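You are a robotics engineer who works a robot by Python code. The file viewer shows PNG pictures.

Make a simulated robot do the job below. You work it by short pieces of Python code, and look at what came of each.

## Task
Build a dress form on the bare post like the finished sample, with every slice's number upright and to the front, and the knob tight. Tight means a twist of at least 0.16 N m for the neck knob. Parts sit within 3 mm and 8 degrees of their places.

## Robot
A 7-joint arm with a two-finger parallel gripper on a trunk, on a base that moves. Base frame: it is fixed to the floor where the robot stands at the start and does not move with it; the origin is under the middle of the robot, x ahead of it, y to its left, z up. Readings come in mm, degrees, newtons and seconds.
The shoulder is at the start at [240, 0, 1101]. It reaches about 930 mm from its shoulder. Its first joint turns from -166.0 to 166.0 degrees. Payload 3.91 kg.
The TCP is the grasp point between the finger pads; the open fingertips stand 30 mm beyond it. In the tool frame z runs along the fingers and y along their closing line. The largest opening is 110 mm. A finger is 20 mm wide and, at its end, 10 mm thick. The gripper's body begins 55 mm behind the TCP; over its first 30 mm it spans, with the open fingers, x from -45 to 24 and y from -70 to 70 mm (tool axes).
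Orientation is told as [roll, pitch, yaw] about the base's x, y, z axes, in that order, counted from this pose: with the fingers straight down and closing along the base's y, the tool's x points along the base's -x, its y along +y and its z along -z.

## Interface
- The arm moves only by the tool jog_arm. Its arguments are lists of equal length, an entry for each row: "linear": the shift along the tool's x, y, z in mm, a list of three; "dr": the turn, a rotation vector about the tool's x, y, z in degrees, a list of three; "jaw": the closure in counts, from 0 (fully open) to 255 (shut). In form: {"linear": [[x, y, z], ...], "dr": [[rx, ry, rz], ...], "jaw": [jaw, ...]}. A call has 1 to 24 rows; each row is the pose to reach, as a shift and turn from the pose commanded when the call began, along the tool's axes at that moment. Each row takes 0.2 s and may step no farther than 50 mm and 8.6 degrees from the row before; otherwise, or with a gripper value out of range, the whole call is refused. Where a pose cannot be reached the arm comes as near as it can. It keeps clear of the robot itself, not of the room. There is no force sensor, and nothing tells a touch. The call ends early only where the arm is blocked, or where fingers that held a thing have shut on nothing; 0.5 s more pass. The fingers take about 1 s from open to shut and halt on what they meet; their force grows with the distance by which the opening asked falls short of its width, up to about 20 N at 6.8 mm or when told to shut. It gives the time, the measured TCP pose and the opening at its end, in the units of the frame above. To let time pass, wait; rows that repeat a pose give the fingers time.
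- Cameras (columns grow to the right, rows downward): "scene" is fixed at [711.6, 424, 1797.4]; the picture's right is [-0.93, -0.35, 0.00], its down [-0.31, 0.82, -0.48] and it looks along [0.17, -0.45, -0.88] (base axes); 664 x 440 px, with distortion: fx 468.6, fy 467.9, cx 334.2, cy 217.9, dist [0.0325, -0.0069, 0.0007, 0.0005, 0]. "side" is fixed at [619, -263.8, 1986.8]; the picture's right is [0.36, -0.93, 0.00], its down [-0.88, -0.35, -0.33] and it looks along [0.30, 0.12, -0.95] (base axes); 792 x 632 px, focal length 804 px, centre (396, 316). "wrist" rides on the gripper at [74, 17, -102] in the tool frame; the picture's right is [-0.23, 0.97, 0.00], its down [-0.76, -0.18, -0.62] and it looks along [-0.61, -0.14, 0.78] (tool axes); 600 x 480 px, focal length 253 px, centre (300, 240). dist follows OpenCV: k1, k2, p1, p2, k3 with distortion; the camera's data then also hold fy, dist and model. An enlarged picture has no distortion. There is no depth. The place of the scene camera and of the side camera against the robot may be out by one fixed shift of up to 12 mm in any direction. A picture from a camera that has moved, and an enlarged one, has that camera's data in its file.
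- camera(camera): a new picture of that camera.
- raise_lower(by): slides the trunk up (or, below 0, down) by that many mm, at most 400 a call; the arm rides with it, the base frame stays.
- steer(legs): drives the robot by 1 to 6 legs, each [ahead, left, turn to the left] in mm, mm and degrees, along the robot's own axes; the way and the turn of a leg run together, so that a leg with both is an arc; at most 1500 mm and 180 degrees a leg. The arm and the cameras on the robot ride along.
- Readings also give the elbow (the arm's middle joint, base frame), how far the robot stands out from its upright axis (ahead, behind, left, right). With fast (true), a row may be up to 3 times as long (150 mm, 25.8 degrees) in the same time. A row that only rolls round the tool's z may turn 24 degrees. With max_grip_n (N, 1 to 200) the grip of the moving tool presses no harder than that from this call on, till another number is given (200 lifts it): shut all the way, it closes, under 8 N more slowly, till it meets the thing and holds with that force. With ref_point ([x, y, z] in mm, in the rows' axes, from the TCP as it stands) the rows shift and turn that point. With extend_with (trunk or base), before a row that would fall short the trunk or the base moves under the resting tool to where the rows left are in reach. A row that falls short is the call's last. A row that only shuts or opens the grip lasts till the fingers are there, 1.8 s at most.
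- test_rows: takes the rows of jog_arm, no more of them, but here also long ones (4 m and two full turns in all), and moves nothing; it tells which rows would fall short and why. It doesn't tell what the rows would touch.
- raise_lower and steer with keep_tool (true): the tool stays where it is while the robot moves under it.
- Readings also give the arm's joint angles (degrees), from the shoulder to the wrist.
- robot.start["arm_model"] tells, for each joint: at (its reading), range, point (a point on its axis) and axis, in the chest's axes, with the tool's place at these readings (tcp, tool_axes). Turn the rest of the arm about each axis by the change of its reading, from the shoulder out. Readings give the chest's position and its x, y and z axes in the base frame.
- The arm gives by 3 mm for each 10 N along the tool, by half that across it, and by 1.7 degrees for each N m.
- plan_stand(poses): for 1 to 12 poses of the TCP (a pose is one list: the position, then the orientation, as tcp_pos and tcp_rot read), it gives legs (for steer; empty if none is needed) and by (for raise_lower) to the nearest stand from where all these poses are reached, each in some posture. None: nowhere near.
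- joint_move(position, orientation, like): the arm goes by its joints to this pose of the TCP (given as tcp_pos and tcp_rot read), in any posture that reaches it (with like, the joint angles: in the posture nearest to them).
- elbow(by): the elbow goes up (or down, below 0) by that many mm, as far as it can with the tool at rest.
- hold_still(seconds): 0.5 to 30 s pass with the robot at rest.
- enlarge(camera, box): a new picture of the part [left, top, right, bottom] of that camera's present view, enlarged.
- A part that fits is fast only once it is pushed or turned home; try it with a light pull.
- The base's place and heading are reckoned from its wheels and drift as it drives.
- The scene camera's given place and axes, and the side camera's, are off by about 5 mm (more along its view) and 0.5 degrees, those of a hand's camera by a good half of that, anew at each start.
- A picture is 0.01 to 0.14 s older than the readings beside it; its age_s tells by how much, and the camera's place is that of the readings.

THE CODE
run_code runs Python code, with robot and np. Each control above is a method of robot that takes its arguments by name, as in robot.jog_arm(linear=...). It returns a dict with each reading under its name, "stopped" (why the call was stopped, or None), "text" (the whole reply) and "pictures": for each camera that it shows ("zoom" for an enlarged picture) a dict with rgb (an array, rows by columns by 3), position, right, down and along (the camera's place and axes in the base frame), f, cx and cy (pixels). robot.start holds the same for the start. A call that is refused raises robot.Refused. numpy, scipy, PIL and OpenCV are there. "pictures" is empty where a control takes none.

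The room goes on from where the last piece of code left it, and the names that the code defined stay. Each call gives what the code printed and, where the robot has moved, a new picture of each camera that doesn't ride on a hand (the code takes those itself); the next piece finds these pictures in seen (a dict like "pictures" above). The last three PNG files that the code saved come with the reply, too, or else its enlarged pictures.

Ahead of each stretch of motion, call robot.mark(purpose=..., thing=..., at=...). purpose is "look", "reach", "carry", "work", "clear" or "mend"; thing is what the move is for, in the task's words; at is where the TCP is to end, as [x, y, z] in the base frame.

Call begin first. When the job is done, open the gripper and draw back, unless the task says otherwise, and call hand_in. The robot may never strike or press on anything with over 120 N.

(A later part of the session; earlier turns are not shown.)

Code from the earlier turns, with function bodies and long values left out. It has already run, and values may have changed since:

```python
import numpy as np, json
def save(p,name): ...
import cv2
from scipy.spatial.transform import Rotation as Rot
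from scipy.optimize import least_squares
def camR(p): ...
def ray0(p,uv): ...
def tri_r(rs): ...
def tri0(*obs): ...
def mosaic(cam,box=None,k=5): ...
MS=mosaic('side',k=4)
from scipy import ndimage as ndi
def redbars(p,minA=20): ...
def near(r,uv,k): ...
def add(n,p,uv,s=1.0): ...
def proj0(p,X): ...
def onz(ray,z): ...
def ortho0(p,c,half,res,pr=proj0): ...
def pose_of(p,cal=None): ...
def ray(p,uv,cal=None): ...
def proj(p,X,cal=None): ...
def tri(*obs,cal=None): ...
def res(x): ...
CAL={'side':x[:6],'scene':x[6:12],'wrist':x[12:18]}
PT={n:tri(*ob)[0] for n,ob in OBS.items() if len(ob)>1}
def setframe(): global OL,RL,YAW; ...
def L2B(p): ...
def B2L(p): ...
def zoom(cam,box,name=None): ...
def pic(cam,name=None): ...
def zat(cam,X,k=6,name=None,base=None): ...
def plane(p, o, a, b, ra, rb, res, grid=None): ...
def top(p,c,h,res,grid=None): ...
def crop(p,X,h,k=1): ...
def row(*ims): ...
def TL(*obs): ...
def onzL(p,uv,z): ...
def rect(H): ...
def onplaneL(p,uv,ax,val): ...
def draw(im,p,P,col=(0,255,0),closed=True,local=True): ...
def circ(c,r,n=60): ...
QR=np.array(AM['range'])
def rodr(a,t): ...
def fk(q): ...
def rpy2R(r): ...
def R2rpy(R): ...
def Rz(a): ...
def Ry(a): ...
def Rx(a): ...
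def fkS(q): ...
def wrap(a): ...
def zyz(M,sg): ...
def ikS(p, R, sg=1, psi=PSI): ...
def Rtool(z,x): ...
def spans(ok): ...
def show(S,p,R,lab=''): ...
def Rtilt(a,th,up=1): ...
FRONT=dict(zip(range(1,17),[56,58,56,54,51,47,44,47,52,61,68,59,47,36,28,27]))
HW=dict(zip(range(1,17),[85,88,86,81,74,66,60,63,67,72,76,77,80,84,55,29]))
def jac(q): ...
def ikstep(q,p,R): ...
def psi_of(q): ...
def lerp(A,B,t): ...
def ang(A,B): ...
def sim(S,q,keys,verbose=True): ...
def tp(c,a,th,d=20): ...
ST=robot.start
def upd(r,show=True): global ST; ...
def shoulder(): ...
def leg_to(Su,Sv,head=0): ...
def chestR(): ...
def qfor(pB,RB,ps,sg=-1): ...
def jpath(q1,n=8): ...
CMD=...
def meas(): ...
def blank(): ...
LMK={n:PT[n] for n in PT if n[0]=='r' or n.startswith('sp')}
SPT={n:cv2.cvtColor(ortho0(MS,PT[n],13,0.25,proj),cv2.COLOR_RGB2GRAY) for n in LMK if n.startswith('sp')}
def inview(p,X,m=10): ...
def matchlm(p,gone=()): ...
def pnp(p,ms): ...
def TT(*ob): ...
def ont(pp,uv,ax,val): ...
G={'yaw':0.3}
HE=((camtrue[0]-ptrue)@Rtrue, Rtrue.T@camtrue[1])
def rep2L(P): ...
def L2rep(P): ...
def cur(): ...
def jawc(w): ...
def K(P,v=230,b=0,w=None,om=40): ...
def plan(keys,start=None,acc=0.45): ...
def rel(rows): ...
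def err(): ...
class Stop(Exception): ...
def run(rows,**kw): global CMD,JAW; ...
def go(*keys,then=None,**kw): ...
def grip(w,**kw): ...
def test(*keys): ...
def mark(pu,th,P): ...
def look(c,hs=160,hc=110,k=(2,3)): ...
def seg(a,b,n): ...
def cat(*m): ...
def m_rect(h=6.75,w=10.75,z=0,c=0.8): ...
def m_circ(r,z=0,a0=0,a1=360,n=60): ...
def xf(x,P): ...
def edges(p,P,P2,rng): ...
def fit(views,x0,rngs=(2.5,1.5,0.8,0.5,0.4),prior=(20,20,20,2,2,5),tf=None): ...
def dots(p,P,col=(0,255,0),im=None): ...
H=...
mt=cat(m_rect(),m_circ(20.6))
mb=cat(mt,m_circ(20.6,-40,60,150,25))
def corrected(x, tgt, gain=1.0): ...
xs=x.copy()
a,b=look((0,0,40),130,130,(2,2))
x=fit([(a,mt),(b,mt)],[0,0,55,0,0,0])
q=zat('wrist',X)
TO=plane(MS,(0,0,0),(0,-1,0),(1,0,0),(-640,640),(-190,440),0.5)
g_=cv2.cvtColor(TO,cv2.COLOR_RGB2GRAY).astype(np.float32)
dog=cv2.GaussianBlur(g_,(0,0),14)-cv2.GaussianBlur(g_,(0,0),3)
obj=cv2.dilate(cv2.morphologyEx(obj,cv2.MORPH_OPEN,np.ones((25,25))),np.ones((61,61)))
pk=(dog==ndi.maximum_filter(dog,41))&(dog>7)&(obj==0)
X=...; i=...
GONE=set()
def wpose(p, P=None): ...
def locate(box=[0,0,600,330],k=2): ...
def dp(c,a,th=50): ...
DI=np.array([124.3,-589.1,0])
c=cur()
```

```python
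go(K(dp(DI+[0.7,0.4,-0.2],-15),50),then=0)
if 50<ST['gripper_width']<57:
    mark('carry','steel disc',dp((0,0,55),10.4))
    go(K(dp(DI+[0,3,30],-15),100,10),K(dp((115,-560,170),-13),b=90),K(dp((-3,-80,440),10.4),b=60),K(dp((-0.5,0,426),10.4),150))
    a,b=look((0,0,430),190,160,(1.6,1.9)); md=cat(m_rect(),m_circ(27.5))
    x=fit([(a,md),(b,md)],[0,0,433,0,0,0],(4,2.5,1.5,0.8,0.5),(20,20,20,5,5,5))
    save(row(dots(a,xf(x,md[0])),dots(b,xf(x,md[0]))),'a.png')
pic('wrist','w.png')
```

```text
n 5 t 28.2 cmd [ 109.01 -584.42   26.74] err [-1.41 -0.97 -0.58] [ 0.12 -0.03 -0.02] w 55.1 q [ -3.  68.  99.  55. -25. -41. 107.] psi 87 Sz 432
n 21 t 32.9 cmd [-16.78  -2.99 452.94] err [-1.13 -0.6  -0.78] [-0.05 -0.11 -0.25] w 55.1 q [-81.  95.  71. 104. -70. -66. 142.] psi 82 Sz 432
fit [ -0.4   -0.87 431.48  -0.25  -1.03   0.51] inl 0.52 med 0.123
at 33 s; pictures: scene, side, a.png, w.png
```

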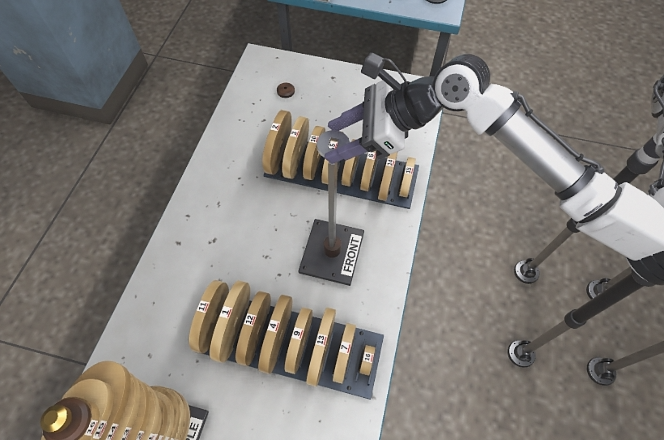

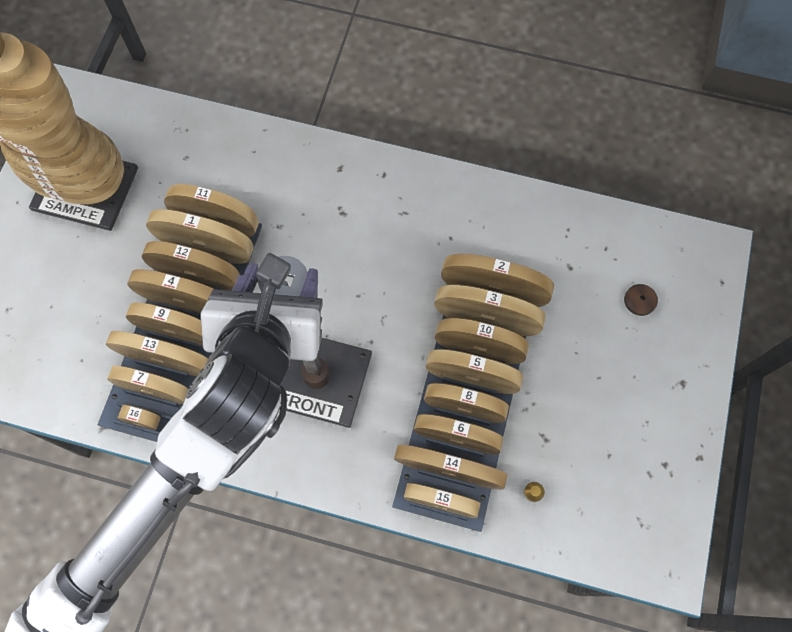

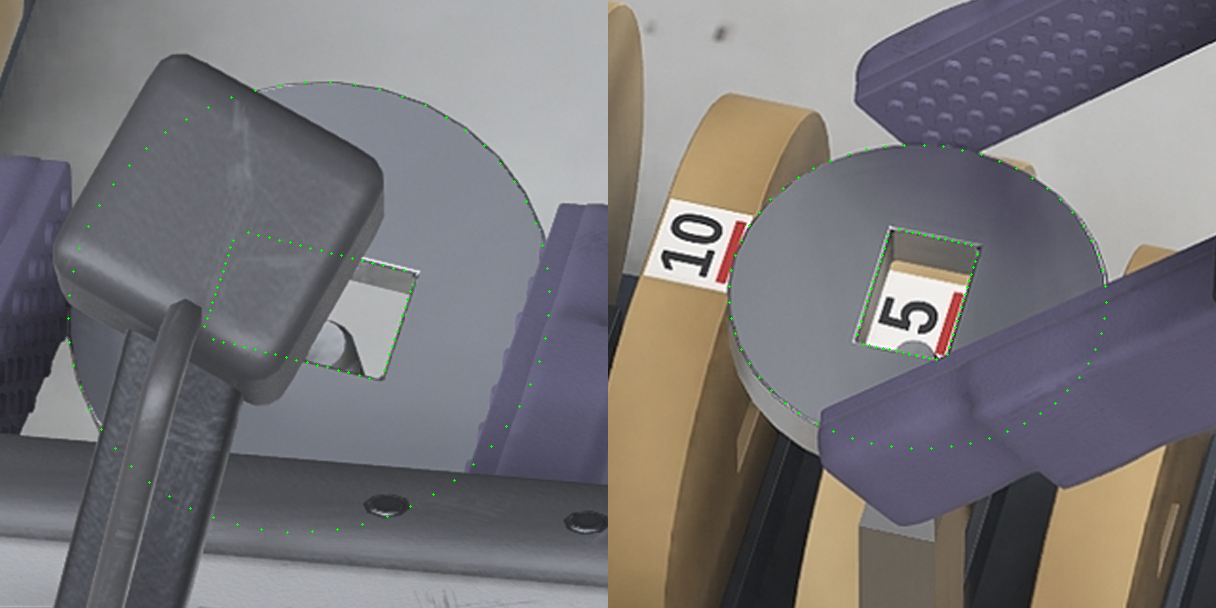

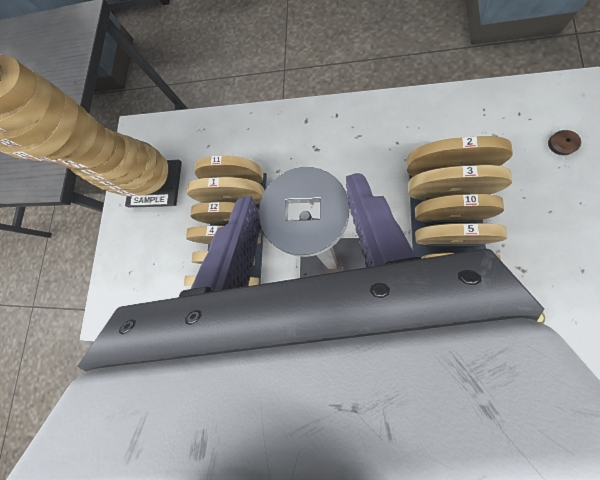

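```python
P,M_=locate()
xs=x.copy()
go(K(corrected(xs,(0,0,420),0.5),60,3),K(corrected(xs,(0,0,385),0.5),55),K(corrected(xs,(-0.3,0.4,85),0.5),170),K(corrected(xs,(-0.3,0.4,61.5),0.5),50))
a,b=look((0,0,55),130,130,(2,2)); x=fit([(a,md),(b,md)],[0,0,62.5,0,0,0]); save(row(a,b),'a.png')
P,M_=locate()
```

```text
locate n 40 e 0.11 true-cmd [-1.29 -0.46 -1.33] [-0.08 -0.02 -0.25]
n 17 t 36.7 cmd [-16.5   -1.69  83.11] err [-0.31 -0.9  -0.74] [ 0.25 -0.04  0.11] w 55.1 q [-84.  64. 101.  98. -30. -43. 135.] psi 76 Sz 432
fit [ 0.49 -0.87 63.15 -2.8   0.69  1.41] inl 0.33 med 0.148
locate n 3 e 0.12 true-cmd [ 0.51 -1.46  0.16] [ 0.11  0.02 -0.09]
at 37 s; pictures: scene, side, a.png
```

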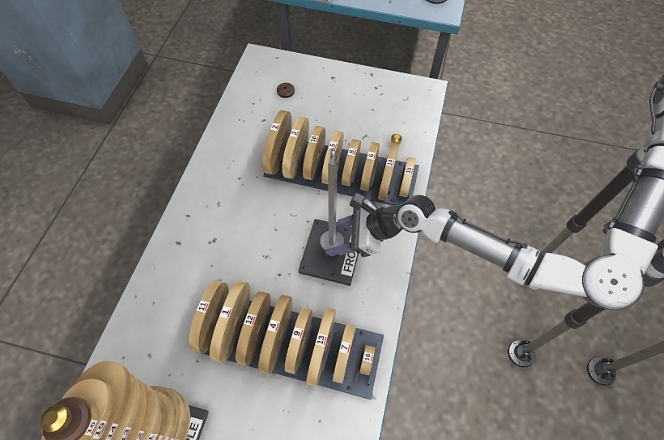

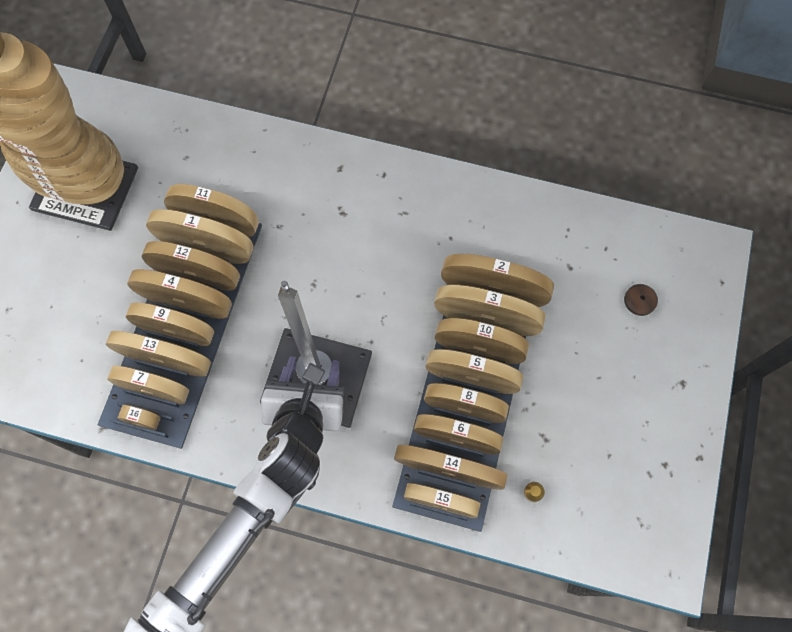

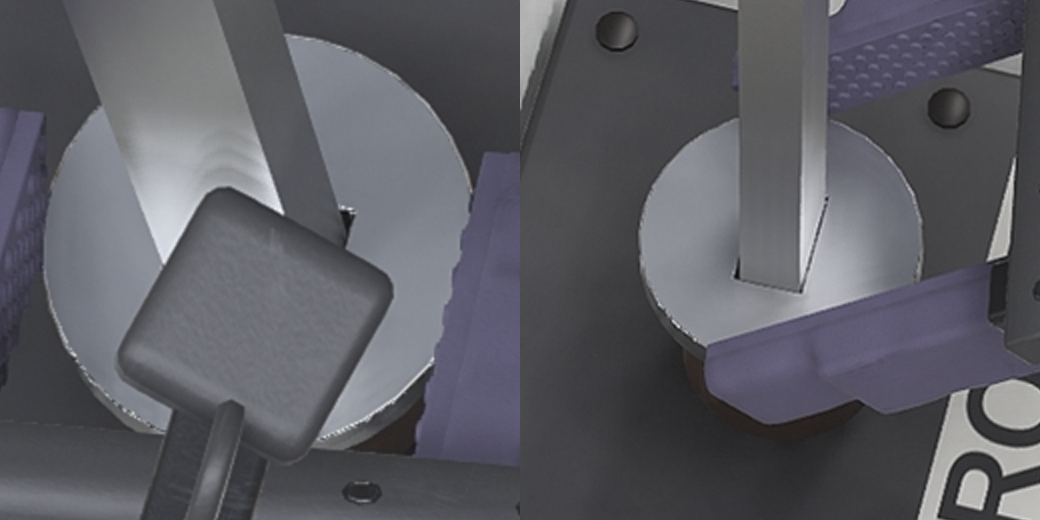

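```python
SLP={n:B2L(PT['r%d'%n])+[7.5,0,0] for n in range(1,17)}
OV={n:19 for n in range(1,17)};OV[15]=OV[16]=17
RV=Rtool((0,0,-1),(0,1,0));RH=Rtool((1,0,0),(0,1,0))
def Rp(t,az=0): return Rz(az)@Ry(-t)@RV
def pickP(n,dz=0): return SLP[n]+[0,0,30-OV[n]+dz],RV
def postP(n,zb): return np.array([-(FRONT[n]-OV[n]+30),0,zb+10.5]),RH
def seat(n): return 62+21*(n-1)
PLACED=[]
def boxd(P,c,h): q=np.abs(P-c)-h; return np.linalg.norm(np.maximum(q,0),axis=1)+np.minimum(q.max(1),0)
def slabd(a,b,t,ha,hb,ht):
    r=0.8*min(ha,hb); q=np.stack([np.abs(a)-ha+r,np.abs(b)-hb+r],1); d=np.linalg.norm(np.maximum(q,0),axis=1)+np.minimum(q.max(1),0)-r
    q=np.stack([d,np.abs(t)-ht],1); return np.linalg.norm(np.maximum(q,0),axis=1)+np.minimum(q.max(1),0)
DEP={n:SLP[n][2]-8 for n in SLP}
def envd(P,gone,placed):
    D={'table':boxd(P,[125,0,-20],[322,648,20]),'post':boxd(P,[0,0,209],[6,10,209]),'plate':boxd(P,[0,0,7],[65,72,7]),'sample':boxd(P,[219,488,220],[70,90,222]),'rackL':boxd(P,[35,239,11],[210,70,11]),'rackR':boxd(P,[35,-239,11],[210,70,11])}
    for n in SLP:
        if n in placed: D['st%d'%n]=slabd(P[:,0]+FRONT[n]-DEP[n]/2,P[:,1],P[:,2]-seat(n)-10.5,DEP[n]/2,HW[n],10.5)
        elif n not in gone: D['sl%d'%n]=slabd(P[:,2]-8-DEP[n]/2,P[:,1]-SLP[n][1],P[:,0]-SLP[n][0],DEP[n]/2,HW[n],10.5)
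    return D
def bpts(x,y,z,n=4): return np.array(np.meshgrid(np.linspace(*x,n),np.linspace(*y,n+2),np.linspace(*z,n))).reshape(3,-1).T
BODY=np.vstack([bpts((-45,24),(-61,61),(-112,-55)),bpts((68,112),(0,45),(-145,-98),3),bpts((-38,38),(-38,38),(-180,-112),3)])
def held(n):
    t=np.linspace(0,2*np.pi,28,endpoint=False); e=2/2.6
    x=HW[n]*np.sign(np.cos(t))*np.abs(np.cos(t))**e; z=30-OV[n]+DEP[n]/2*(1+np.sign(np.sin(t))*np.abs(np.sin(t))**e)
    return np.vstack([np.stack([x*s,0*t+y,(z-z.mean())*s+z.mean()],1) for y in(-10.5,10.5) for s in(1,.75,.5,.25)])
def check(rows,q,S,gone,placed,hold=None,head=0):
    S=np.array(S,float);worst={};mm=(999,0);ee=0;H=Rz(head)
    Ps=[r[0] for r in rows]; Ps=[lerp(a,b,t) for a,b in zip(Ps,Ps[1:]) for t in(0,.5)]+[Ps[-1]]
    for p,R in Ps:
        q,e=ikstep(q,H.T@(p-S),H.T@R);ee=max(ee,e); m=np.minimum(q-QR[:,0],QR[:,1]-q); mm=min(mm,(round(float(m.min())),int(m.argmin())+1))
        _,_,E,W=fkS(q);E=H@E+S;W=H@W+S
        parts={'body':(p+BODY@R.T,0),'fing':(p+np.vstack([bpts((-10,10),(18*s,28*s),(-50,30),3) for s in(1,-1)])@R.T,0),'arm':(np.vstack([np.linspace(E,W,12),np.linspace(S,E,8)]),62)}
        if hold: parts['held']=(p+held(hold)@R.T,0)
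        for nm,(P,r) in parts.items():
            for o,d in envd(P,gone,placed).items():
                worst[(nm,o)]=min(worst.get((nm,o),999),d.min()-r)
    print('  rows',len(rows),'q',q.round(),'psi %.0f'%psi_of(q),'margin',mm,'FAIL' if ee>1e-3 else '',{'%s-%s'%k:round(float(v)) for k,v in sorted(worst.items(),key=lambda kv:kv[1])[:7] if v<22})
    return q
def keys_to_pick(n,c,dz=26):
    sgn=np.sign(SLP[n][1]);u=SLP[n][0]; p=pickP(n,dz)[0]; z=c[0][2]
    zc=max([SLP[m][2] for m in SLP if m>=n and SLP[m][1]*sgn>0 and SLP[m][0]<=u])+30+35
    k=[K((np.array([min(c[0][0]-50,-118),c[0][1],z+1]),c[1]),70,22)]
    z1=max(0.5*z+0.5*zc,zc-10)
    if u>-60:
        k.append(K(((-125,sgn*215,z1+10),Rp(48)),b=110,w=36))
        k.append(K(((u-6,p[1],max(zc+10,p[2]+25)),Rp(2)),b=35))
    else:
        k.append(K(((-140,sgn*140,z1+10),Rp(50)),b=110,w=36))
        k.append(K(((u-2,p[1]-sgn*4,max(zc+10,p[2]+25)),Rp(2)),b=35))
    k.append(K(pickP(n,dz),120))
    return k
def keys_to_post(n,c):
    sgn=np.sign(SLP[n][1]);u=SLP[n][0]; p=c[0]
    others=[SLP[m][2] for m in SLP if m>n and SLP[m][1]*sgn>0 and SLP[m][0]<u+60]
    lift=max(others+[25])-8+22
    k=[K((p+[0,0,lift],c[1]),170,30)]
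    k.append(K(((min(u-40,0.4*u-30),sgn*205,0.45*(p[2]+lift)+0.55*450),Rp(48)),b=120))
    e=postP(n,427)
    k.append(K((e[0]+[0,sgn*95,22],Rp(88)),b=50))
    k.append(K(e,150))
    return k
def keys_down(n,P):
    zb=seat(n)+(1 if n==1 else 15)
    return [K(postP(n,415),70,3),K(postP(n,max(zb+1,376)),60),K(postP(n,zb),190)]
def simcycle(n,q,S,c):
    gone=set(range(1,n));pl=list(range(1,n)); print('slice',n,S)
    q=check(plan(keys_to_pick(n,c)+[K(pickP(n),60)],c),q,S,gone|{n},pl)
    q=check(plan(keys_to_post(n,pickP(n)),pickP(n)),q,S,gone|{n},pl,n)
    rows=plan(keys_down(n,None),postP(n,427)); q=check(rows,q,S,gone|{n},[])
    return q,rows[-1][0]
for ps in(50,75):
  for S in((-535,125,432),(-528,170,432)):
    c=(np.array([-70,0,110.]),RH); q=ikS(c[0]-S,c[1],-1,np.array([float(ps)]))[0][0]; simcycle(1,q,S,c)
blank()
```

```text
slice 1 (-535, 125, 432)
  rows 20 q [-26.  86. 100.  34. -96. -81.  82.] psi 98 margin (3, 4)  {'fing-sl11': 11, 'fing-sl12': 11}
  rows 20 q [-46.  98.  92. 144.  -5. -97.  -8.] psi 99 margin (0, 4)  {'held-rackL': -4, 'held-post': 10, 'fing-sl11': 11, 'fing-sl12': 11, 'held-table': 18}
  rows 15 q [-34.  71. 139. 112.  38. -98. -33.] psi 101 margin (3, 4)  {'body-table': 12}
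slice 1 (-528, 170, 432)
  rows 20 q [-27.  82.  90.  43. -84. -84.  74.] psi 87 margin (2, 4)  {'fing-sl11': 11, 'fing-sl12': 11}
  rows 20 q [ -37.   93.   90.  141.   -2. -104.   -2.] psi 92 margin (1, 4)  {'held-rackL': -4, 'held-post': 10, 'fing-sl11': 11, 'fing-sl12': 11, 'held-table': 18}
  rows 15 q [ -28.   68.  136.  110.   36. -101.  -30.] psi 96 margin (6, 4)  {'body-table': 12}
slice 1 (-535, 125, 432)
  rows 20 q [ -24.   91.  120.   34. -116.  -75.   84.] psi 119 margin (3, 4)  {'fing-sl11': 11, 'fing-sl12': 11}
  rows 20 q [-45. 112.  96. 144. -11. -95. -21.] psi 113 margin (0, 2)  {'held-rackL': -4, 'held-post': 10, 'fing-sl11': 11, 'fing-sl12': 11, 'held-table': 18}
  rows 15 q [ -26.   77.  144.  112.   29. -104.  -42.] psi 114 margin (3, 3)  {'body-table': 12}
slice 1 (-528, 170, 432)
  rows 20 q [ -26.   90.  109.   43. -104.  -77.   75.] psi 108 margin (2, 4)  {'fing-sl11': 11, 'fing-sl12': 11}
  rows 20 q [ -35.  116.   99.  141.  -16. -100.  -25.] psi 117 margin (1, 4)  {'held-rackL': -4, 'held-post': 10, 'fing-sl11': 11, 'fing-sl12': 11, 'held-table': 18}
  rows 15 q [ -14.   79.  144.  110.   19. -109.  -46.] psi 117 margin (3, 3)  {'body-table': 12}
at 37 s; pictures: a.png
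```

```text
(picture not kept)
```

```python
def Sloc(): return B2L(Rz(G['yaw'])@shoulder()+G['t'])
def headL(): return ST['robot x, y, heading'][2]+G['yaw']-YAW
def keys_to_pick(n,c,dz=26):
    sgn=np.sign(SLP[n][1]);u=SLP[n][0]; p=pickP(n,dz)[0]; z=c[0][2]
    zc=max([SLP[m][2] for m in SLP if m>=n and SLP[m][1]*sgn>0 and SLP[m][0]<=u])+30+35
    fr=max([FRONT[m] for m in range(max(1,n-2),n)]+[30])
    k=[K((np.array([-(fr+30+18),c[0][1],z+0.5]),c[1]),60,10)]
    z1=max(0.6*z+0.4*zc,zc-10)
    if u>-60:
        k.append(K(((-115,sgn*215,z1+10),Rp(48,sgn*12)),b=110,w=36))
        k.append(K(((u-6,p[1],max(zc+10,p[2]+25)),Rp(2)),b=35))
    else:
        k.append(K(((-125,sgn*150,z1+10),Rp(50,sgn*10)),b=110,w=36))
        k.append(K(((u-2,p[1]-sgn*4,max(zc+10,p[2]+25)),Rp(2)),b=35))
    k.append(K(pickP(n,dz),120))
    return k
def keys_to_post(n,c,off=np.zeros(3)):
    sgn=np.sign(SLP[n][1]);u=SLP[n][0]; p=c[0]
    others=[SLP[m][2] for m in SLP if m>n and SLP[m][1]*sgn>0 and SLP[m][0]<u+60]
    lift=max(others+[25])-8+22
    k=[K((p+[0,0,lift],c[1]),170,min(30,lift-22))]
    k.append(K(((min(u-25,0.4*u-30),sgn*215,0.45*(p[2]+lift)+0.55*450),Rp(48,sgn*10)),b=120))
    e=postP(n,428); e=(e[0]+off,e[1])
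    k.append(K((e[0]+[0,sgn*90,24],Rp(88,sgn*10)),b=50))
    k.append(K(e,150))
    return k
print(Sloc(),headL())
for S in((-480,-245),(-570,-60)):
    d=np.r_[Sloc()[:2]-S,0]; sh=lambda P:(P[0]+d,P[1])
    test(K(sh((np.array([-50,-230,300]),Rp(50))),b=0),K(sh(pickP(2 if S[0]>-500 else 10,120))),K(sh(pickP(2 if S[0]>-500 else 10))),K(sh(postP(2,440))),K(sh(postP(2,63))),K(sh((np.array([-106,0,75]),RH))))
for ps in(40,65):
    S=np.array([-480,-245,432.]);c=postP(1,63); q=ikS(c[0]-S,c[1],-1,np.array([float(ps)]))[0][0]
    for n in(2,3): q,c=simcycle(n,q,S,c)
    S=np.array([-570,-60,432.]);q=ikS(c[0]-S,c[1],-1,np.array([float(ps)]))[0][0]
    for n in range(4,11): q,c=simcycle(n,q,S,c)
blank()
```

```text
[-588.04 -262.79  431.57] -0.07486892472167828
42 rows: would fall short: row 24 (row 24: the arm would meet the robot's body; short by 8.0 mm and 0.0 degrees; the last pose is in reach with the trunk moved by -200.0 mm; with extend_with the robot looks for a place from which the rows are in reach)
42 rows: every row is in reach
slice 2 [-480. -245.  432.]
  rows 21 q [-104.  112.  147.  147. -164.   33. -172.] psi 139 margin (0, 3) FAIL {'fing-st1': 6, 'fing-sl3': 11, 'body-table': 13}
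  rows 20 q [-122.   73.  104.  141. -164.   21. -172.] psi 78 margin (0, 3) FAIL {'held-rackR': -4, 'held-post': 11, 'fing-sl3': 11, 'held-table': 18}
  rows 14 q [-136.   43.  123.  113. -146.   -8. -159.] psi 54 margin (0, 5) FAIL {}
slice 3 [-480. -245.  432.]
  rows 20 q [-104.  113.  147.  147. -164.   33. -172.] psi 140 margin (0, 3) FAIL {'fing-st2': -8, 'fing-st1': -2, 'fing-sl10': 11}
  rows 20 q [-122.   73.  104.  141. -164.   21. -172.] psi 78 margin (0, 3) FAIL {'held-rackR': -5, 'fing-sl10': 11, 'held-post': 12, 'held-table': 17}
  rows 13 q [-134.   46.  121.  116. -147.   -5. -160.] psi 57 margin (0, 5) FAIL {}
slice 4 [-570.  -60.  432.]
  rows 20 q [ -42.   90.  116.   38. -111.  -74.   98.] psi 115 margin (14, 3)  {'fing-st3': -8, 'fing-st2': -2, 'fing-sl9': 11, 'fing-sl12': 11, 'fing-st1': 19}
  rows 20 q [-82.  96.  91. 141.  -0. -59.  -6.] psi 96 margin (0, 2)  {'held-rackL': -5, 'fing-sl12': 11, 'fing-sl9': 11, 'held-post': 12, 'held-table': 17}
  rows 13 q [-83.  66. 127. 121.  52. -54. -19.] psi 83 margin (6, 4)  {}
slice 5 [-570.  -60.  432.]
  rows 20 q [-13.  76.  85.  58. -75. -87.  46.] psi 78 margin (11, 4)  {'fing-st4': -8, 'fing-st3': -2, 'fing-sl10': 11, 'fing-sl8': 11, 'fing-st2': 19}
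  rows 20 q [-80.  73.  82. 141.  -5. -60.  20.] psi 72 margin (6, 4)  {'held-rackR': -5, 'held-post': 11, 'fing-sl10': 11, 'fing-sl8': 11, 'held-table': 17}
  rows 12 q [-100.   45.  120.  123.   44.  -34.   10.] psi 53 margin (6, 4)  {}
slice 6 [-570.  -60.  432.]
  rows 20 q [ -22.   55.   68.   87.  -52. -106.   38.] psi 51 margin (5, 6)  {'fing-st5': -8, 'fing-st4': -2, 'fing-sl8': 11, 'fing-sl14': 11, 'fing-st3': 19}
  rows 19 q [-73.  49.  69. 140. -10. -63.  49.] psi 45 margin (0, 6)  {'held-rackR': -4, 'held-post': 10, 'fing-sl8': 11, 'fing-sl14': 12, 'held-table': 18, 'fing-post': 22}
  rows 11 q [-114.   27.  120.  125.   17.  -25.   51.] psi 30 margin (7, 4)  {}
slice 7 [-570.  -60.  432.]
  rows 20 q [-76.  75.  92.  85. -76. -87.  80.] psi 82 margin (12, 4)  {'fing-st6': -8, 'fing-st5': -2, 'fing-sl13': 11, 'fing-sl16': 16, 'fing-st4': 19}
  rows 19 q [-77.  61.  77. 139.  -8. -61.  35.] psi 58 margin (8, 4)  {'held-rackL': -4, 'held-post': 10, 'fing-sl13': 11, 'held-table': 18, 'fing-post': 19}
  rows 11 q [-102.   37.  113.  127.   26.  -33.   32.] psi 43 margin (8, 4)  {'fing-post': 19}
slice 8 [-570.  -60.  432.]
  rows 20 q [ -14.   55.   57.   74.  -46. -105.   47.] psi 45 margin (5, 6)  {'fing-st7': -8, 'fing-st6': -2, 'fing-st5': 19}
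  rows 19 q [-67.  39.  61. 140. -11. -65.  60.] psi 34 margin (1, 6)  {'held-rackR': -5, 'held-post': 10, 'held-table': 17, 'fing-post': 22}
  rows 10 q [-118.   19.  117.  130.   -0.  -31.   74.] psi 20 margin (7, 4)  {}
slice 9 [-570.  -60.  432.]
  rows 20 q [-56.  70.  73.  59. -64. -93.  91.] psi 65 margin (10, 4)  {'fing-st8': -8, 'fing-st7': -2, 'fing-sl13': 11, 'fing-st6': 19}
  rows 19 q [-73.  48.  69. 141. -10. -64.  50.] psi 44 margin (6, 4)  {'held-rackL': -4, 'held-post': 10, 'fing-sl13': 11, 'held-table': 18}
  rows 10 q [-106.   29.  109.  132.    9.  -35.   55.] psi 32 margin (6, 4)  {}
slice 10 [-570.  -60.  432.]
  rows 20 q [  3.  70.  45.  34. -41. -95.  64.] psi 42 margin (4, 4)  {'fing-st9': -8, 'fing-st8': -2, 'fing-st7': 19}
  rows 19 q [-59.  30.  51. 142. -12. -68.  71.] psi 23 margin (4, 4)  {'held-rackR': -5, 'held-post': 10, 'held-table': 17}
  rows 9 q [-74. -11.  58. 136. -23. -45. 116.] psi -10 margin (5, 4)  {}
slice 2 [-480. -245.  432.]
  rows 21 q [ -19.   70.   57.   44.  128.   97. -107.] psi 52 margin (0, 4)  {'fing-st1': 6, 'fing-sl3': 11, 'body-table': 13}
  rows 20 q [-84.  27.  37. 139. 126.  66. -84.] psi 16 margin (3, 4)  {'held-rackR': -4, 'held-post': 11, 'fing-sl3': 11, 'held-table': 18}
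  rows 14 q [-93. -15.  35. 113. 105.  61. -12.] psi -12 margin (8, 4)  {}
slice 3 [-480. -245.  432.]
  rows 20 q [ -23.   57.   45.   65.  142.  108. -109.] psi 37 margin (0, 5)  {'fing-st2': -8, 'fing-st1': -2, 'fing-sl10': 11}
  rows 20 q [-79.  25.  32. 138. 126.  68. -83.] psi 13 margin (0, 6)  {'held-rackR': -5, 'fing-sl10': 11, 'held-post': 12, 'held-table': 17}
  rows 13 q [-85. -13.  30. 116. 106.  59. -17.] psi -9 margin (9, 4)  {}
slice 4 [-570.  -60.  432.]
  rows 20 q [ -41.   93.  126.   38. -122.  -71.   99.] psi 125 margin (2, 2)  {'fing-st3': -8, 'fing-st2': -2, 'fing-sl9': 11, 'fing-sl12': 11, 'fing-st1': 19}
  rows 20 q [-82.  96.  91. 141.  -0. -59.  -6.] psi 96 margin (0, 2)  {'held-rackL': -5, 'fing-sl12': 11, 'fing-sl9': 11, 'held-post': 12, 'held-table': 17}
  rows 13 q [-83.  66. 127. 121.  52. -54. -19.] psi 83 margin (6, 4)  {}
slice 5 [-570.  -60.  432.]
  rows 20 q [-13.  76.  85.  58. -75. -87.  46.] psi 79 margin (11, 4)  {'fing-st4': -8, 'fing-st3': -2, 'fing-sl10': 11, 'fing-sl8': 11, 'fing-st2': 19}
  rows 20 q [-80.  73.  83. 141.  -5. -60.  20.] psi 72 margin (6, 4)  {'held-rackR': -5, 'held-post': 11, 'fing-sl10': 11, 'fing-sl8': 11, 'held-table': 17}
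  rows 12 q [-99.  45. 120. 123.  44. -34.  10.] psi 53 margin (6, 4)  {}
slice 6 [-570.  -60.  432.]
  rows 20 q [ -22.   55.   68.   87.  -52. -106.   38.] psi 51 margin (5, 6)  {'fing-st5': -8, 'fing-st4': -2, 'fing-sl8': 11, 'fing-sl14': 11, 'fing-st3': 19}
  rows 19 q [-73.  49.  69. 140. -10. -63.  49.] psi 45 margin (0, 6)  {'held-rackR': -4, 'held-post': 10, 'fing-sl8': 11, 'fing-sl14': 12, 'held-table': 18, 'fing-post': 22}
  rows 11 q [-114.   27.  120.  125.   17.  -25.   51.] psi 30 margin (7, 4)  {}
slice 7 [-570.  -60.  432.]
  rows 20 q [-76.  75.  92.  85. -76. -87.  80.] psi 82 margin (12, 4)  {'fing-st6': -8, 'fing-st5': -2, 'fing-sl13': 11, 'fing-sl16': 16, 'fing-st4': 19}
  rows 19 q [-77.  61.  77. 139.  -8. -61.  35.] psi 58 margin (8, 4)  {'held-rackL': -4, 'held-post': 10, 'fing-sl13': 11, 'held-table': 18, 'fing-post': 19}
  rows 11 q [-102.   37.  113.  127.   26.  -33.   32.] psi 43 margin (8, 4)  {'fing-post': 19}
slice 8 [-570.  -60.  432.]
  rows 20 q [ -14.   55.   57.   74.  -46. -105.   47.] psi 45 margin (5, 6)  {'fing-st7': -8, 'fing-st6': -2, 'fing-st5': 19}
  rows 19 q [-67.  39.  61. 140. -11. -65.  60.] psi 34 margin (1, 6)  {'held-rackR': -5, 'held-post': 10, 'held-table': 17, 'fing-post': 22}
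  rows 10 q [-118.   19.  117.  130.   -0.  -31.   74.] psi 20 margin (7, 4)  {}
slice 9 [-570.  -60.  432.]
  rows 20 q [-56.  70.  73.  59. -64. -93.  91.] psi 66 margin (10, 4)  {'fing-st8': -8, 'fing-st7': -2, 'fing-sl13': 11, 'fing-st6': 19}
  rows 19 q [-73.  48.  69. 141. -10. -64.  50.] psi 44 margin (6, 4)  {'held-rackL': -4, 'held-post': 10, 'fing-sl13': 11, 'held-table': 18}
  rows 10 q [-106.   29.  109.  132.    9.  -35.   55.] psi 32 margin (6, 4)  {}
slice 10 [-570.  -60.  432.]
  rows 20 q [  3.  70.  45.  34. -41. -95.  64.] psi 42 margin (4, 4)  {'fing-st9': -8, 'fing-st8': -2, 'fing-st7': 19}
  rows 19 q [-59.  31.  51. 142. -12. -68.  71.] psi 23 margin (4, 4)  {'held-rackR': -5, 'held-post': 10, 'held-table': 17}
  rows 9 q [-74. -11.  58. 136. -23. -45. 116.] psi -10 margin (5, 4)  {}
at 37 s; pictures: scene, side, a.png
```

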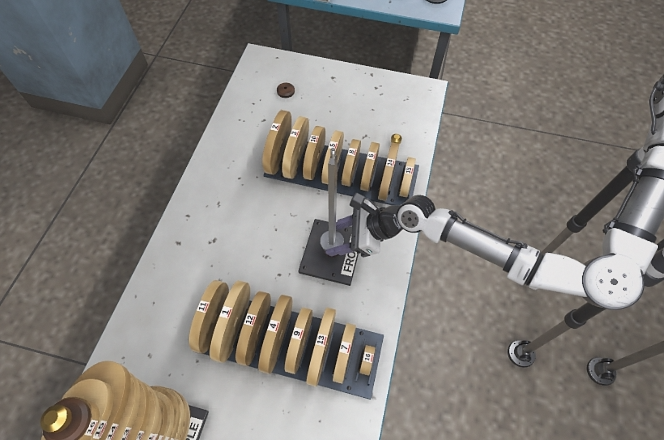

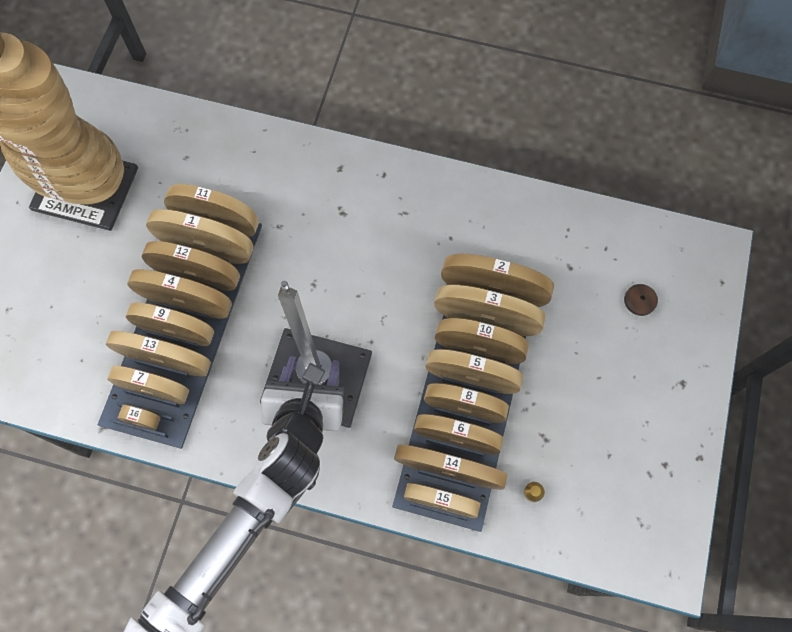

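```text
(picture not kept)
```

```python
def step(Su,Sv,head=0):
    global CMD
    x0,y0,h0=ST['robot x, y, heading']; tgt=B2L(Rz(-G['yaw'])@(L2B([Su,Sv,0])-G['t']))
    leg=leg_to(tgt[0],tgt[1],head-G['yaw'])
    if abs(leg[2])<2.5:
        d=Rz(-headL())@np.r_[np.array([Su,Sv])-Sloc()[:2],0]; leg=[float(d[0]),float(d[1]),0.]
    r=upd(robot.steer(legs=[leg]),False); x1,y1,h1=r['robot x, y, heading']
    CMD=(Rz(h1-h0)@(CMD[0]-[x0,y0,0])+[x1,y1,0],Rz(h1-h0)@CMD[1])
    print('step',np.round(leg),'t',r['t'],r['stopped'],'S',Sloc(),'head %.1f'%headL(),'cmd',cur()[0],'err',*err())
    if r['stopped']: raise Stop(r['text'])
def relocate(**kw):
    # re-anchor the reported frame (yaw and level shift only) on the table's landmarks
    P,M_=locate(**kw); c=cur(); dy=np.degrees(Rot.from_matrix(P[1]@rep2L(meas())[1].T).as_rotvec())[2]
    G['yaw']+=dy; t=L2B(P[0])-Rz(G['yaw'])@CMD[0]; G['t']=np.r_[t[:2],G['t'][2]]; print('G',G); return P,M_
c=cur(); mark('clear','steel disc',(c[0]-60*c[1][:,2],c[1]))
grip(68)
mark('reach','slice 1',pickP(1))
mid=lerp((c[0],c[1]),(c[0],RV),0.5)[1]
ks=[K((c[0]-45*c[1][:,2]+[-8,0,5],c[1]),120,20),K(((-135,-15,225),mid),w=36)]
check(plan(ks),ST['joint angles'],Sloc(),set(),[])
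go(*ks)
step(-485,0)
P,M_=relocate()
ks=[K(((150,239,205),Rp(2)),b=40),K(pickP(1,30),120)]
check(plan(ks),ST['joint angles'],Sloc(),set(),[]); test(*ks); blank()
```

```text
n 1 t 37.4 cmd [-16.5   -1.69  83.11] err [-0.24 -1.21 -0.74] [ 0.25 -0.04  0.11] w 68.8 q [-84.  64. 101.  98. -30. -43. 135.] psi 76 Sz 432
  rows 10 q [-87.  71.  82. 119. -54. -91. 102.] psi 70 margin (24, 6)  {'fing-post': 6, 'body-post': 18}
n 10 t 39.7 cmd [-135.  -15.  225.] err [-0.02 -0.26  0.97] [ 0.29  0.02 -0.17] w 35.6 q [-87.  72.  82. 119. -54. -92. 102.] psi 70 Sz 432
step [103. 263.   0.] t 42.6 None S [-487.54   -2.2   430.37] head -0.1 cmd [-33.64 247.1  225.  ] err [-0.44 -3.43  0.77] [-0.08 -0.16  0.06]
locate n 16 e 0.19 true-cmd [2.18 0.35 2.35] [-0.13 -0.03  0.3 ]
G {'yaw': np.float64(0.5357199240878441), 't': array([ 3.12, -9.91, -0.3 ])}
  rows 9 q [-42.  77.  71.  46. -67. -94.  89.] psi 67 margin (17, 6)  {'fing-sl1': 13, 'fing-sl11': 17}
9 rows: every row is in reach
at 43 s; pictures: scene, side, a.png
```

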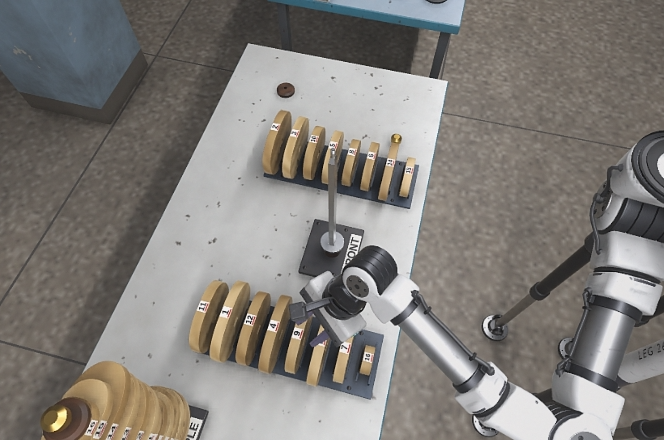

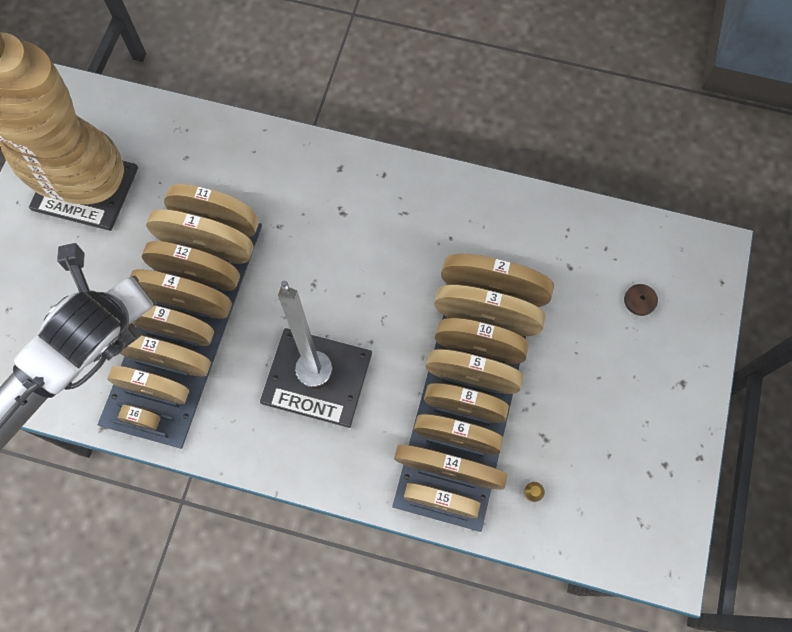

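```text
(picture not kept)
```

```python
go(*ks)
P,M_=locate(); im=np.array(M_['rgb'])
for n in(1,11,12): draw(im,M_,SLP[n]+np.array([[10.5,11,0],[10.5,-11,0],[-10.5,-11,0],[-10.5,11,0]]))
for s in(1,-1): draw(im,M_,P[0]+np.array([[10,s*17.8,30],[-10,s*17.8,30],[-10,s*17.8,0],[10,s*17.8,0]])@P[1].T,(255,255,0))
save(im,'a.png')
```

```text
n 9 t 44.8 cmd [159.23 238.97 168.68] err [ 0.7  -2.24  1.39] [-0.1  -0.    0.16] w 35.6 q [-42.  76.  69.  47. -65. -95.  89.] psi 65 Sz 431
locate n 14 e 0.27 true-cmd [-1.    0.59  2.73] [-0.09  0.06  0.15]
at 45 s; pictures: scene, side, a.png
```

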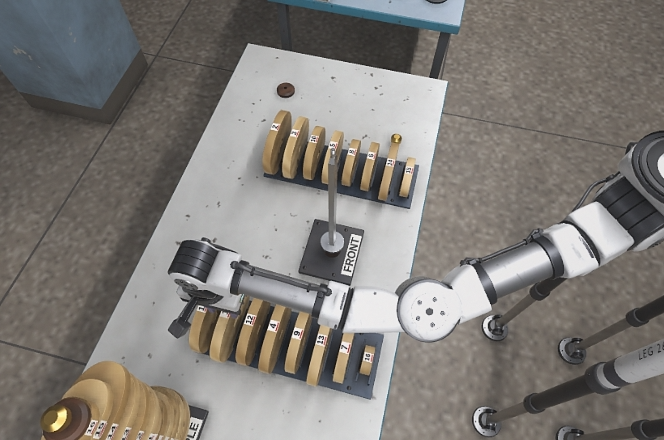

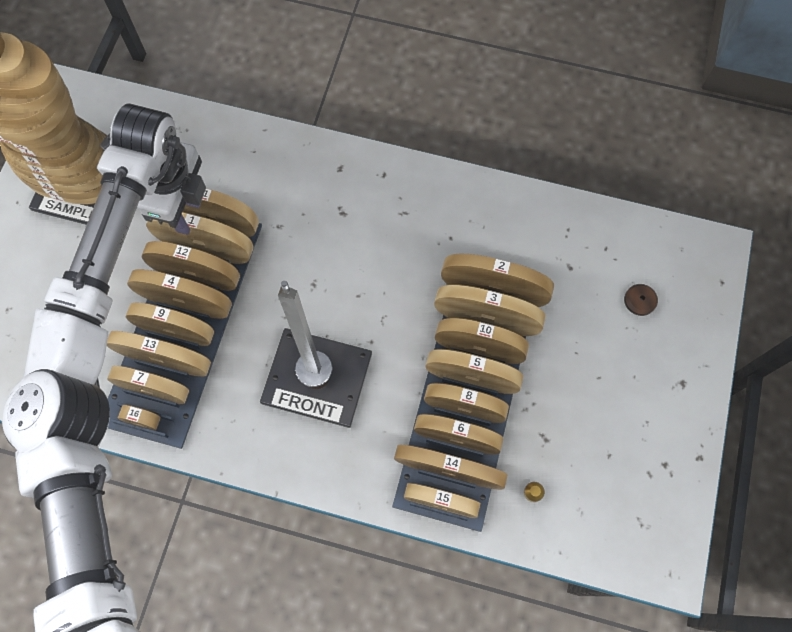

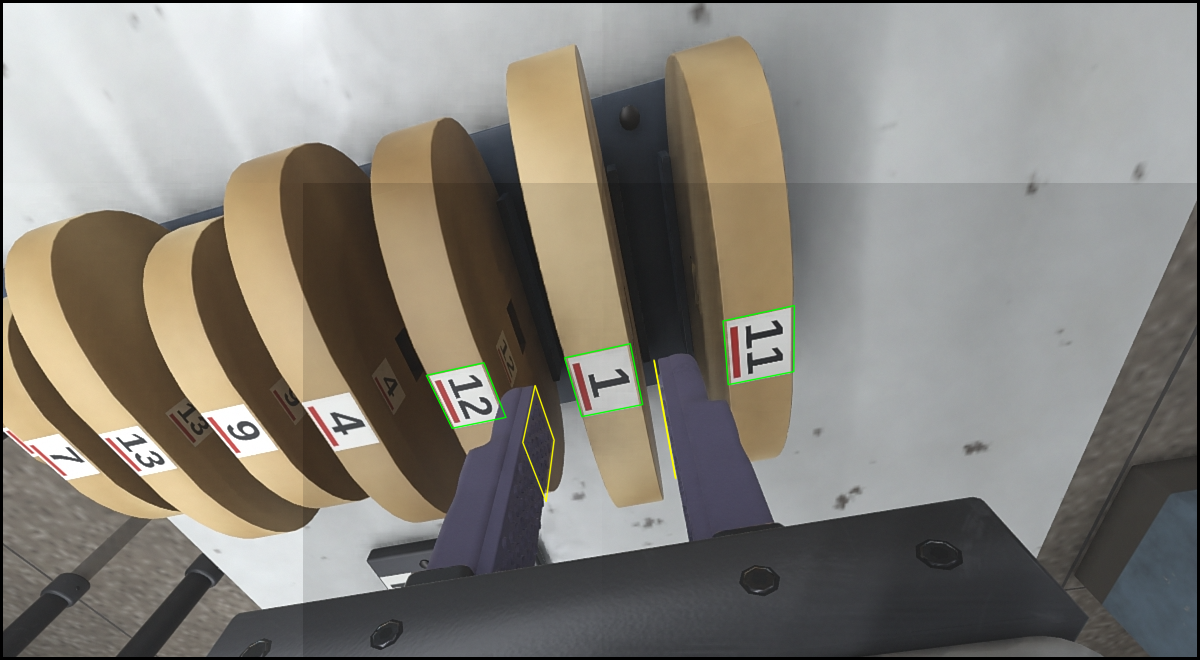

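```python
off=P[0]-cur()[0]
g=pickP(1); go(K((g[0]-off,g[1]),70),then=0)
assert 17<ST['gripper_width']<23
GONE.add(1); mark('carry','slice 1',postP(1,seat(1)))
c=cur(); ks=[K((c[0]+[0,0,140],c[1]),170,30),K(((90,235,370),Rp(48,10)))]
check(plan(ks),ST['joint angles'],Sloc(),GONE,[],1)
go(*ks)
step(-605,-20)
P,M_=relocate(); save(cv2.resize(M_['rgb'],None,fx=.6,fy=.6,interpolation=cv2.INTER_AREA),'a.png')
```

```text
n 5 t 46.6 cmd [160.23 238.38 135.95] err [-0.14 -1.07  2.62] [-0.   -0.    0.06] w 20.5 q [-42.  74.  71.  44. -66. -92.  90.] psi 67 Sz 431
  rows 12 q [-72.  69.  61. 108. -50. -82.  60.] psi 56 margin (14, 6)  {'held-rackL': -7, 'fing-sl11': 10, 'fing-sl12': 12, 'held-table': 15}
n 12 t 49.5 cmd [ 90. 235. 370.] err [ 1.1  -4.34  1.97] [-0.12  0.08 -0.14] w 20.6 q [-72.  70.  61. 108. -50. -82.  60.] psi 56 Sz 431
step [-121.  -15.    0.] t 51.0 None S [-601.99  -19.53  430.87] head -0.2 cmd [-27.43 209.11 370.  ] err [-1.37  6.16  2.57] [-0.02  0.1   0.16]
locate n 8 e 0.17 true-cmd [-1.94 10.37  2.81] [-0.17  0.1   0.15]
G {'yaw': np.float64(0.5215706905413223), 't': array([ 0.03,  0.39, -0.3 ])}
at 51 s; pictures: scene, side, a.png
```

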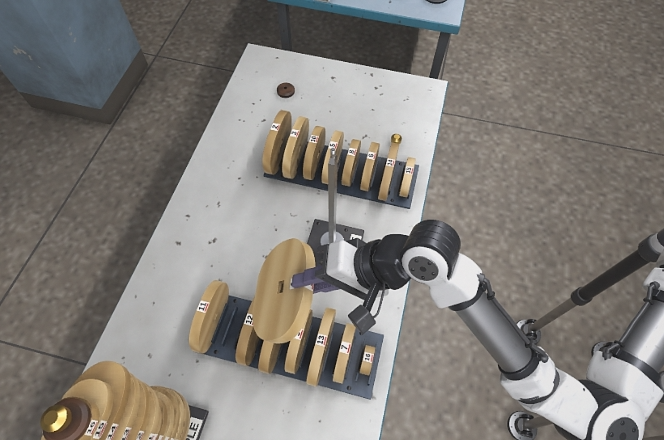

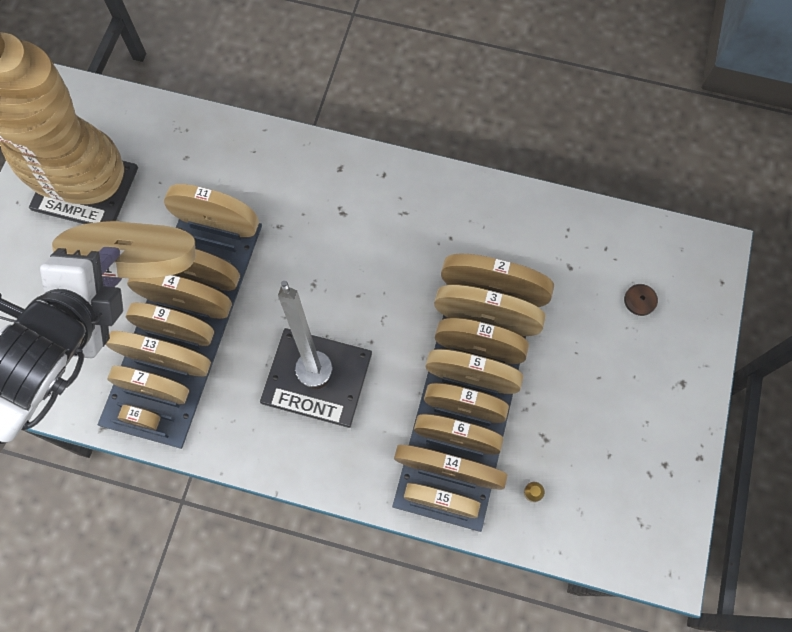

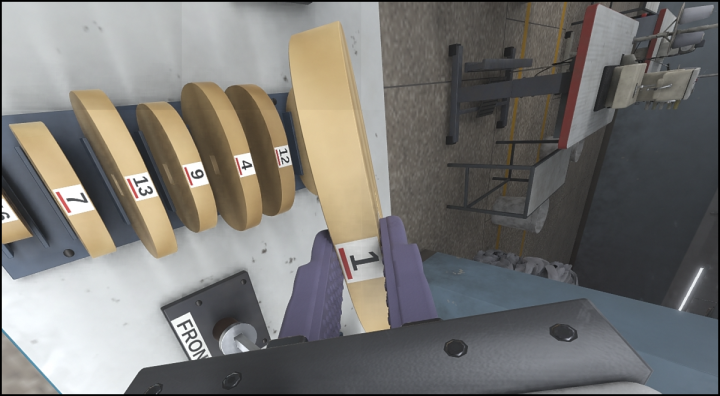

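```python
def step(Su,Sv,head=0):
    global CMD
    m0=meas(); d=Rz(-headL())@np.r_[np.array([Su,Sv])-Sloc()[:2],0]; leg=[float(d[0]),float(d[1]),0.]
    r=upd(robot.steer(legs=[leg]),False); m1=meas(); dy=np.degrees(Rot.from_matrix(m1[1]@CMD[1].T).as_rotvec())[2]
    CMD=(np.r_[m1[0][:2],CMD[0][2]],Rz(dy)@CMD[1])
    print('step',np.round(leg),'t',r['t'],r['stopped'],'S',Sloc(),'head %.1f'%headL(),'cmd',cur()[0],'err',*err())
    if r['stopped']: raise Stop(r['text'])
CMD=(CMD[0]+[0,0,2.0],CMD[1])
e=postP(1,429); ks=[K((e[0]+[0,110,24],Rp(88,10)),b=50),K(e,150)]
check(plan(ks),ST['joint angles'],Sloc(),GONE,[],1)
go(*ks)
X=L2B([0,0,450]); a=zat('side',X,4); b=zat('scene',X,4); save(row(a,b),'a.png')
print(proj(a,X),proj(b,X))
```

```text
rows 11 q [-63.  54.  71. 137.  -2. -68.  40.] psi 50 margin (10, 4)  {'held-post': 12}
n 11 t 53.6 cmd [-67.   -0.  439.5] err [-0.97  6.84  0.17] [-0.1   0.1   0.45] w 20.6 q [-64.  54.  70. 136.  -3. -68.  41.] psi 50 Sz 431
[396.56 316.22] [335.18 221.99]
at 54 s; pictures: scene, side, a.png
```

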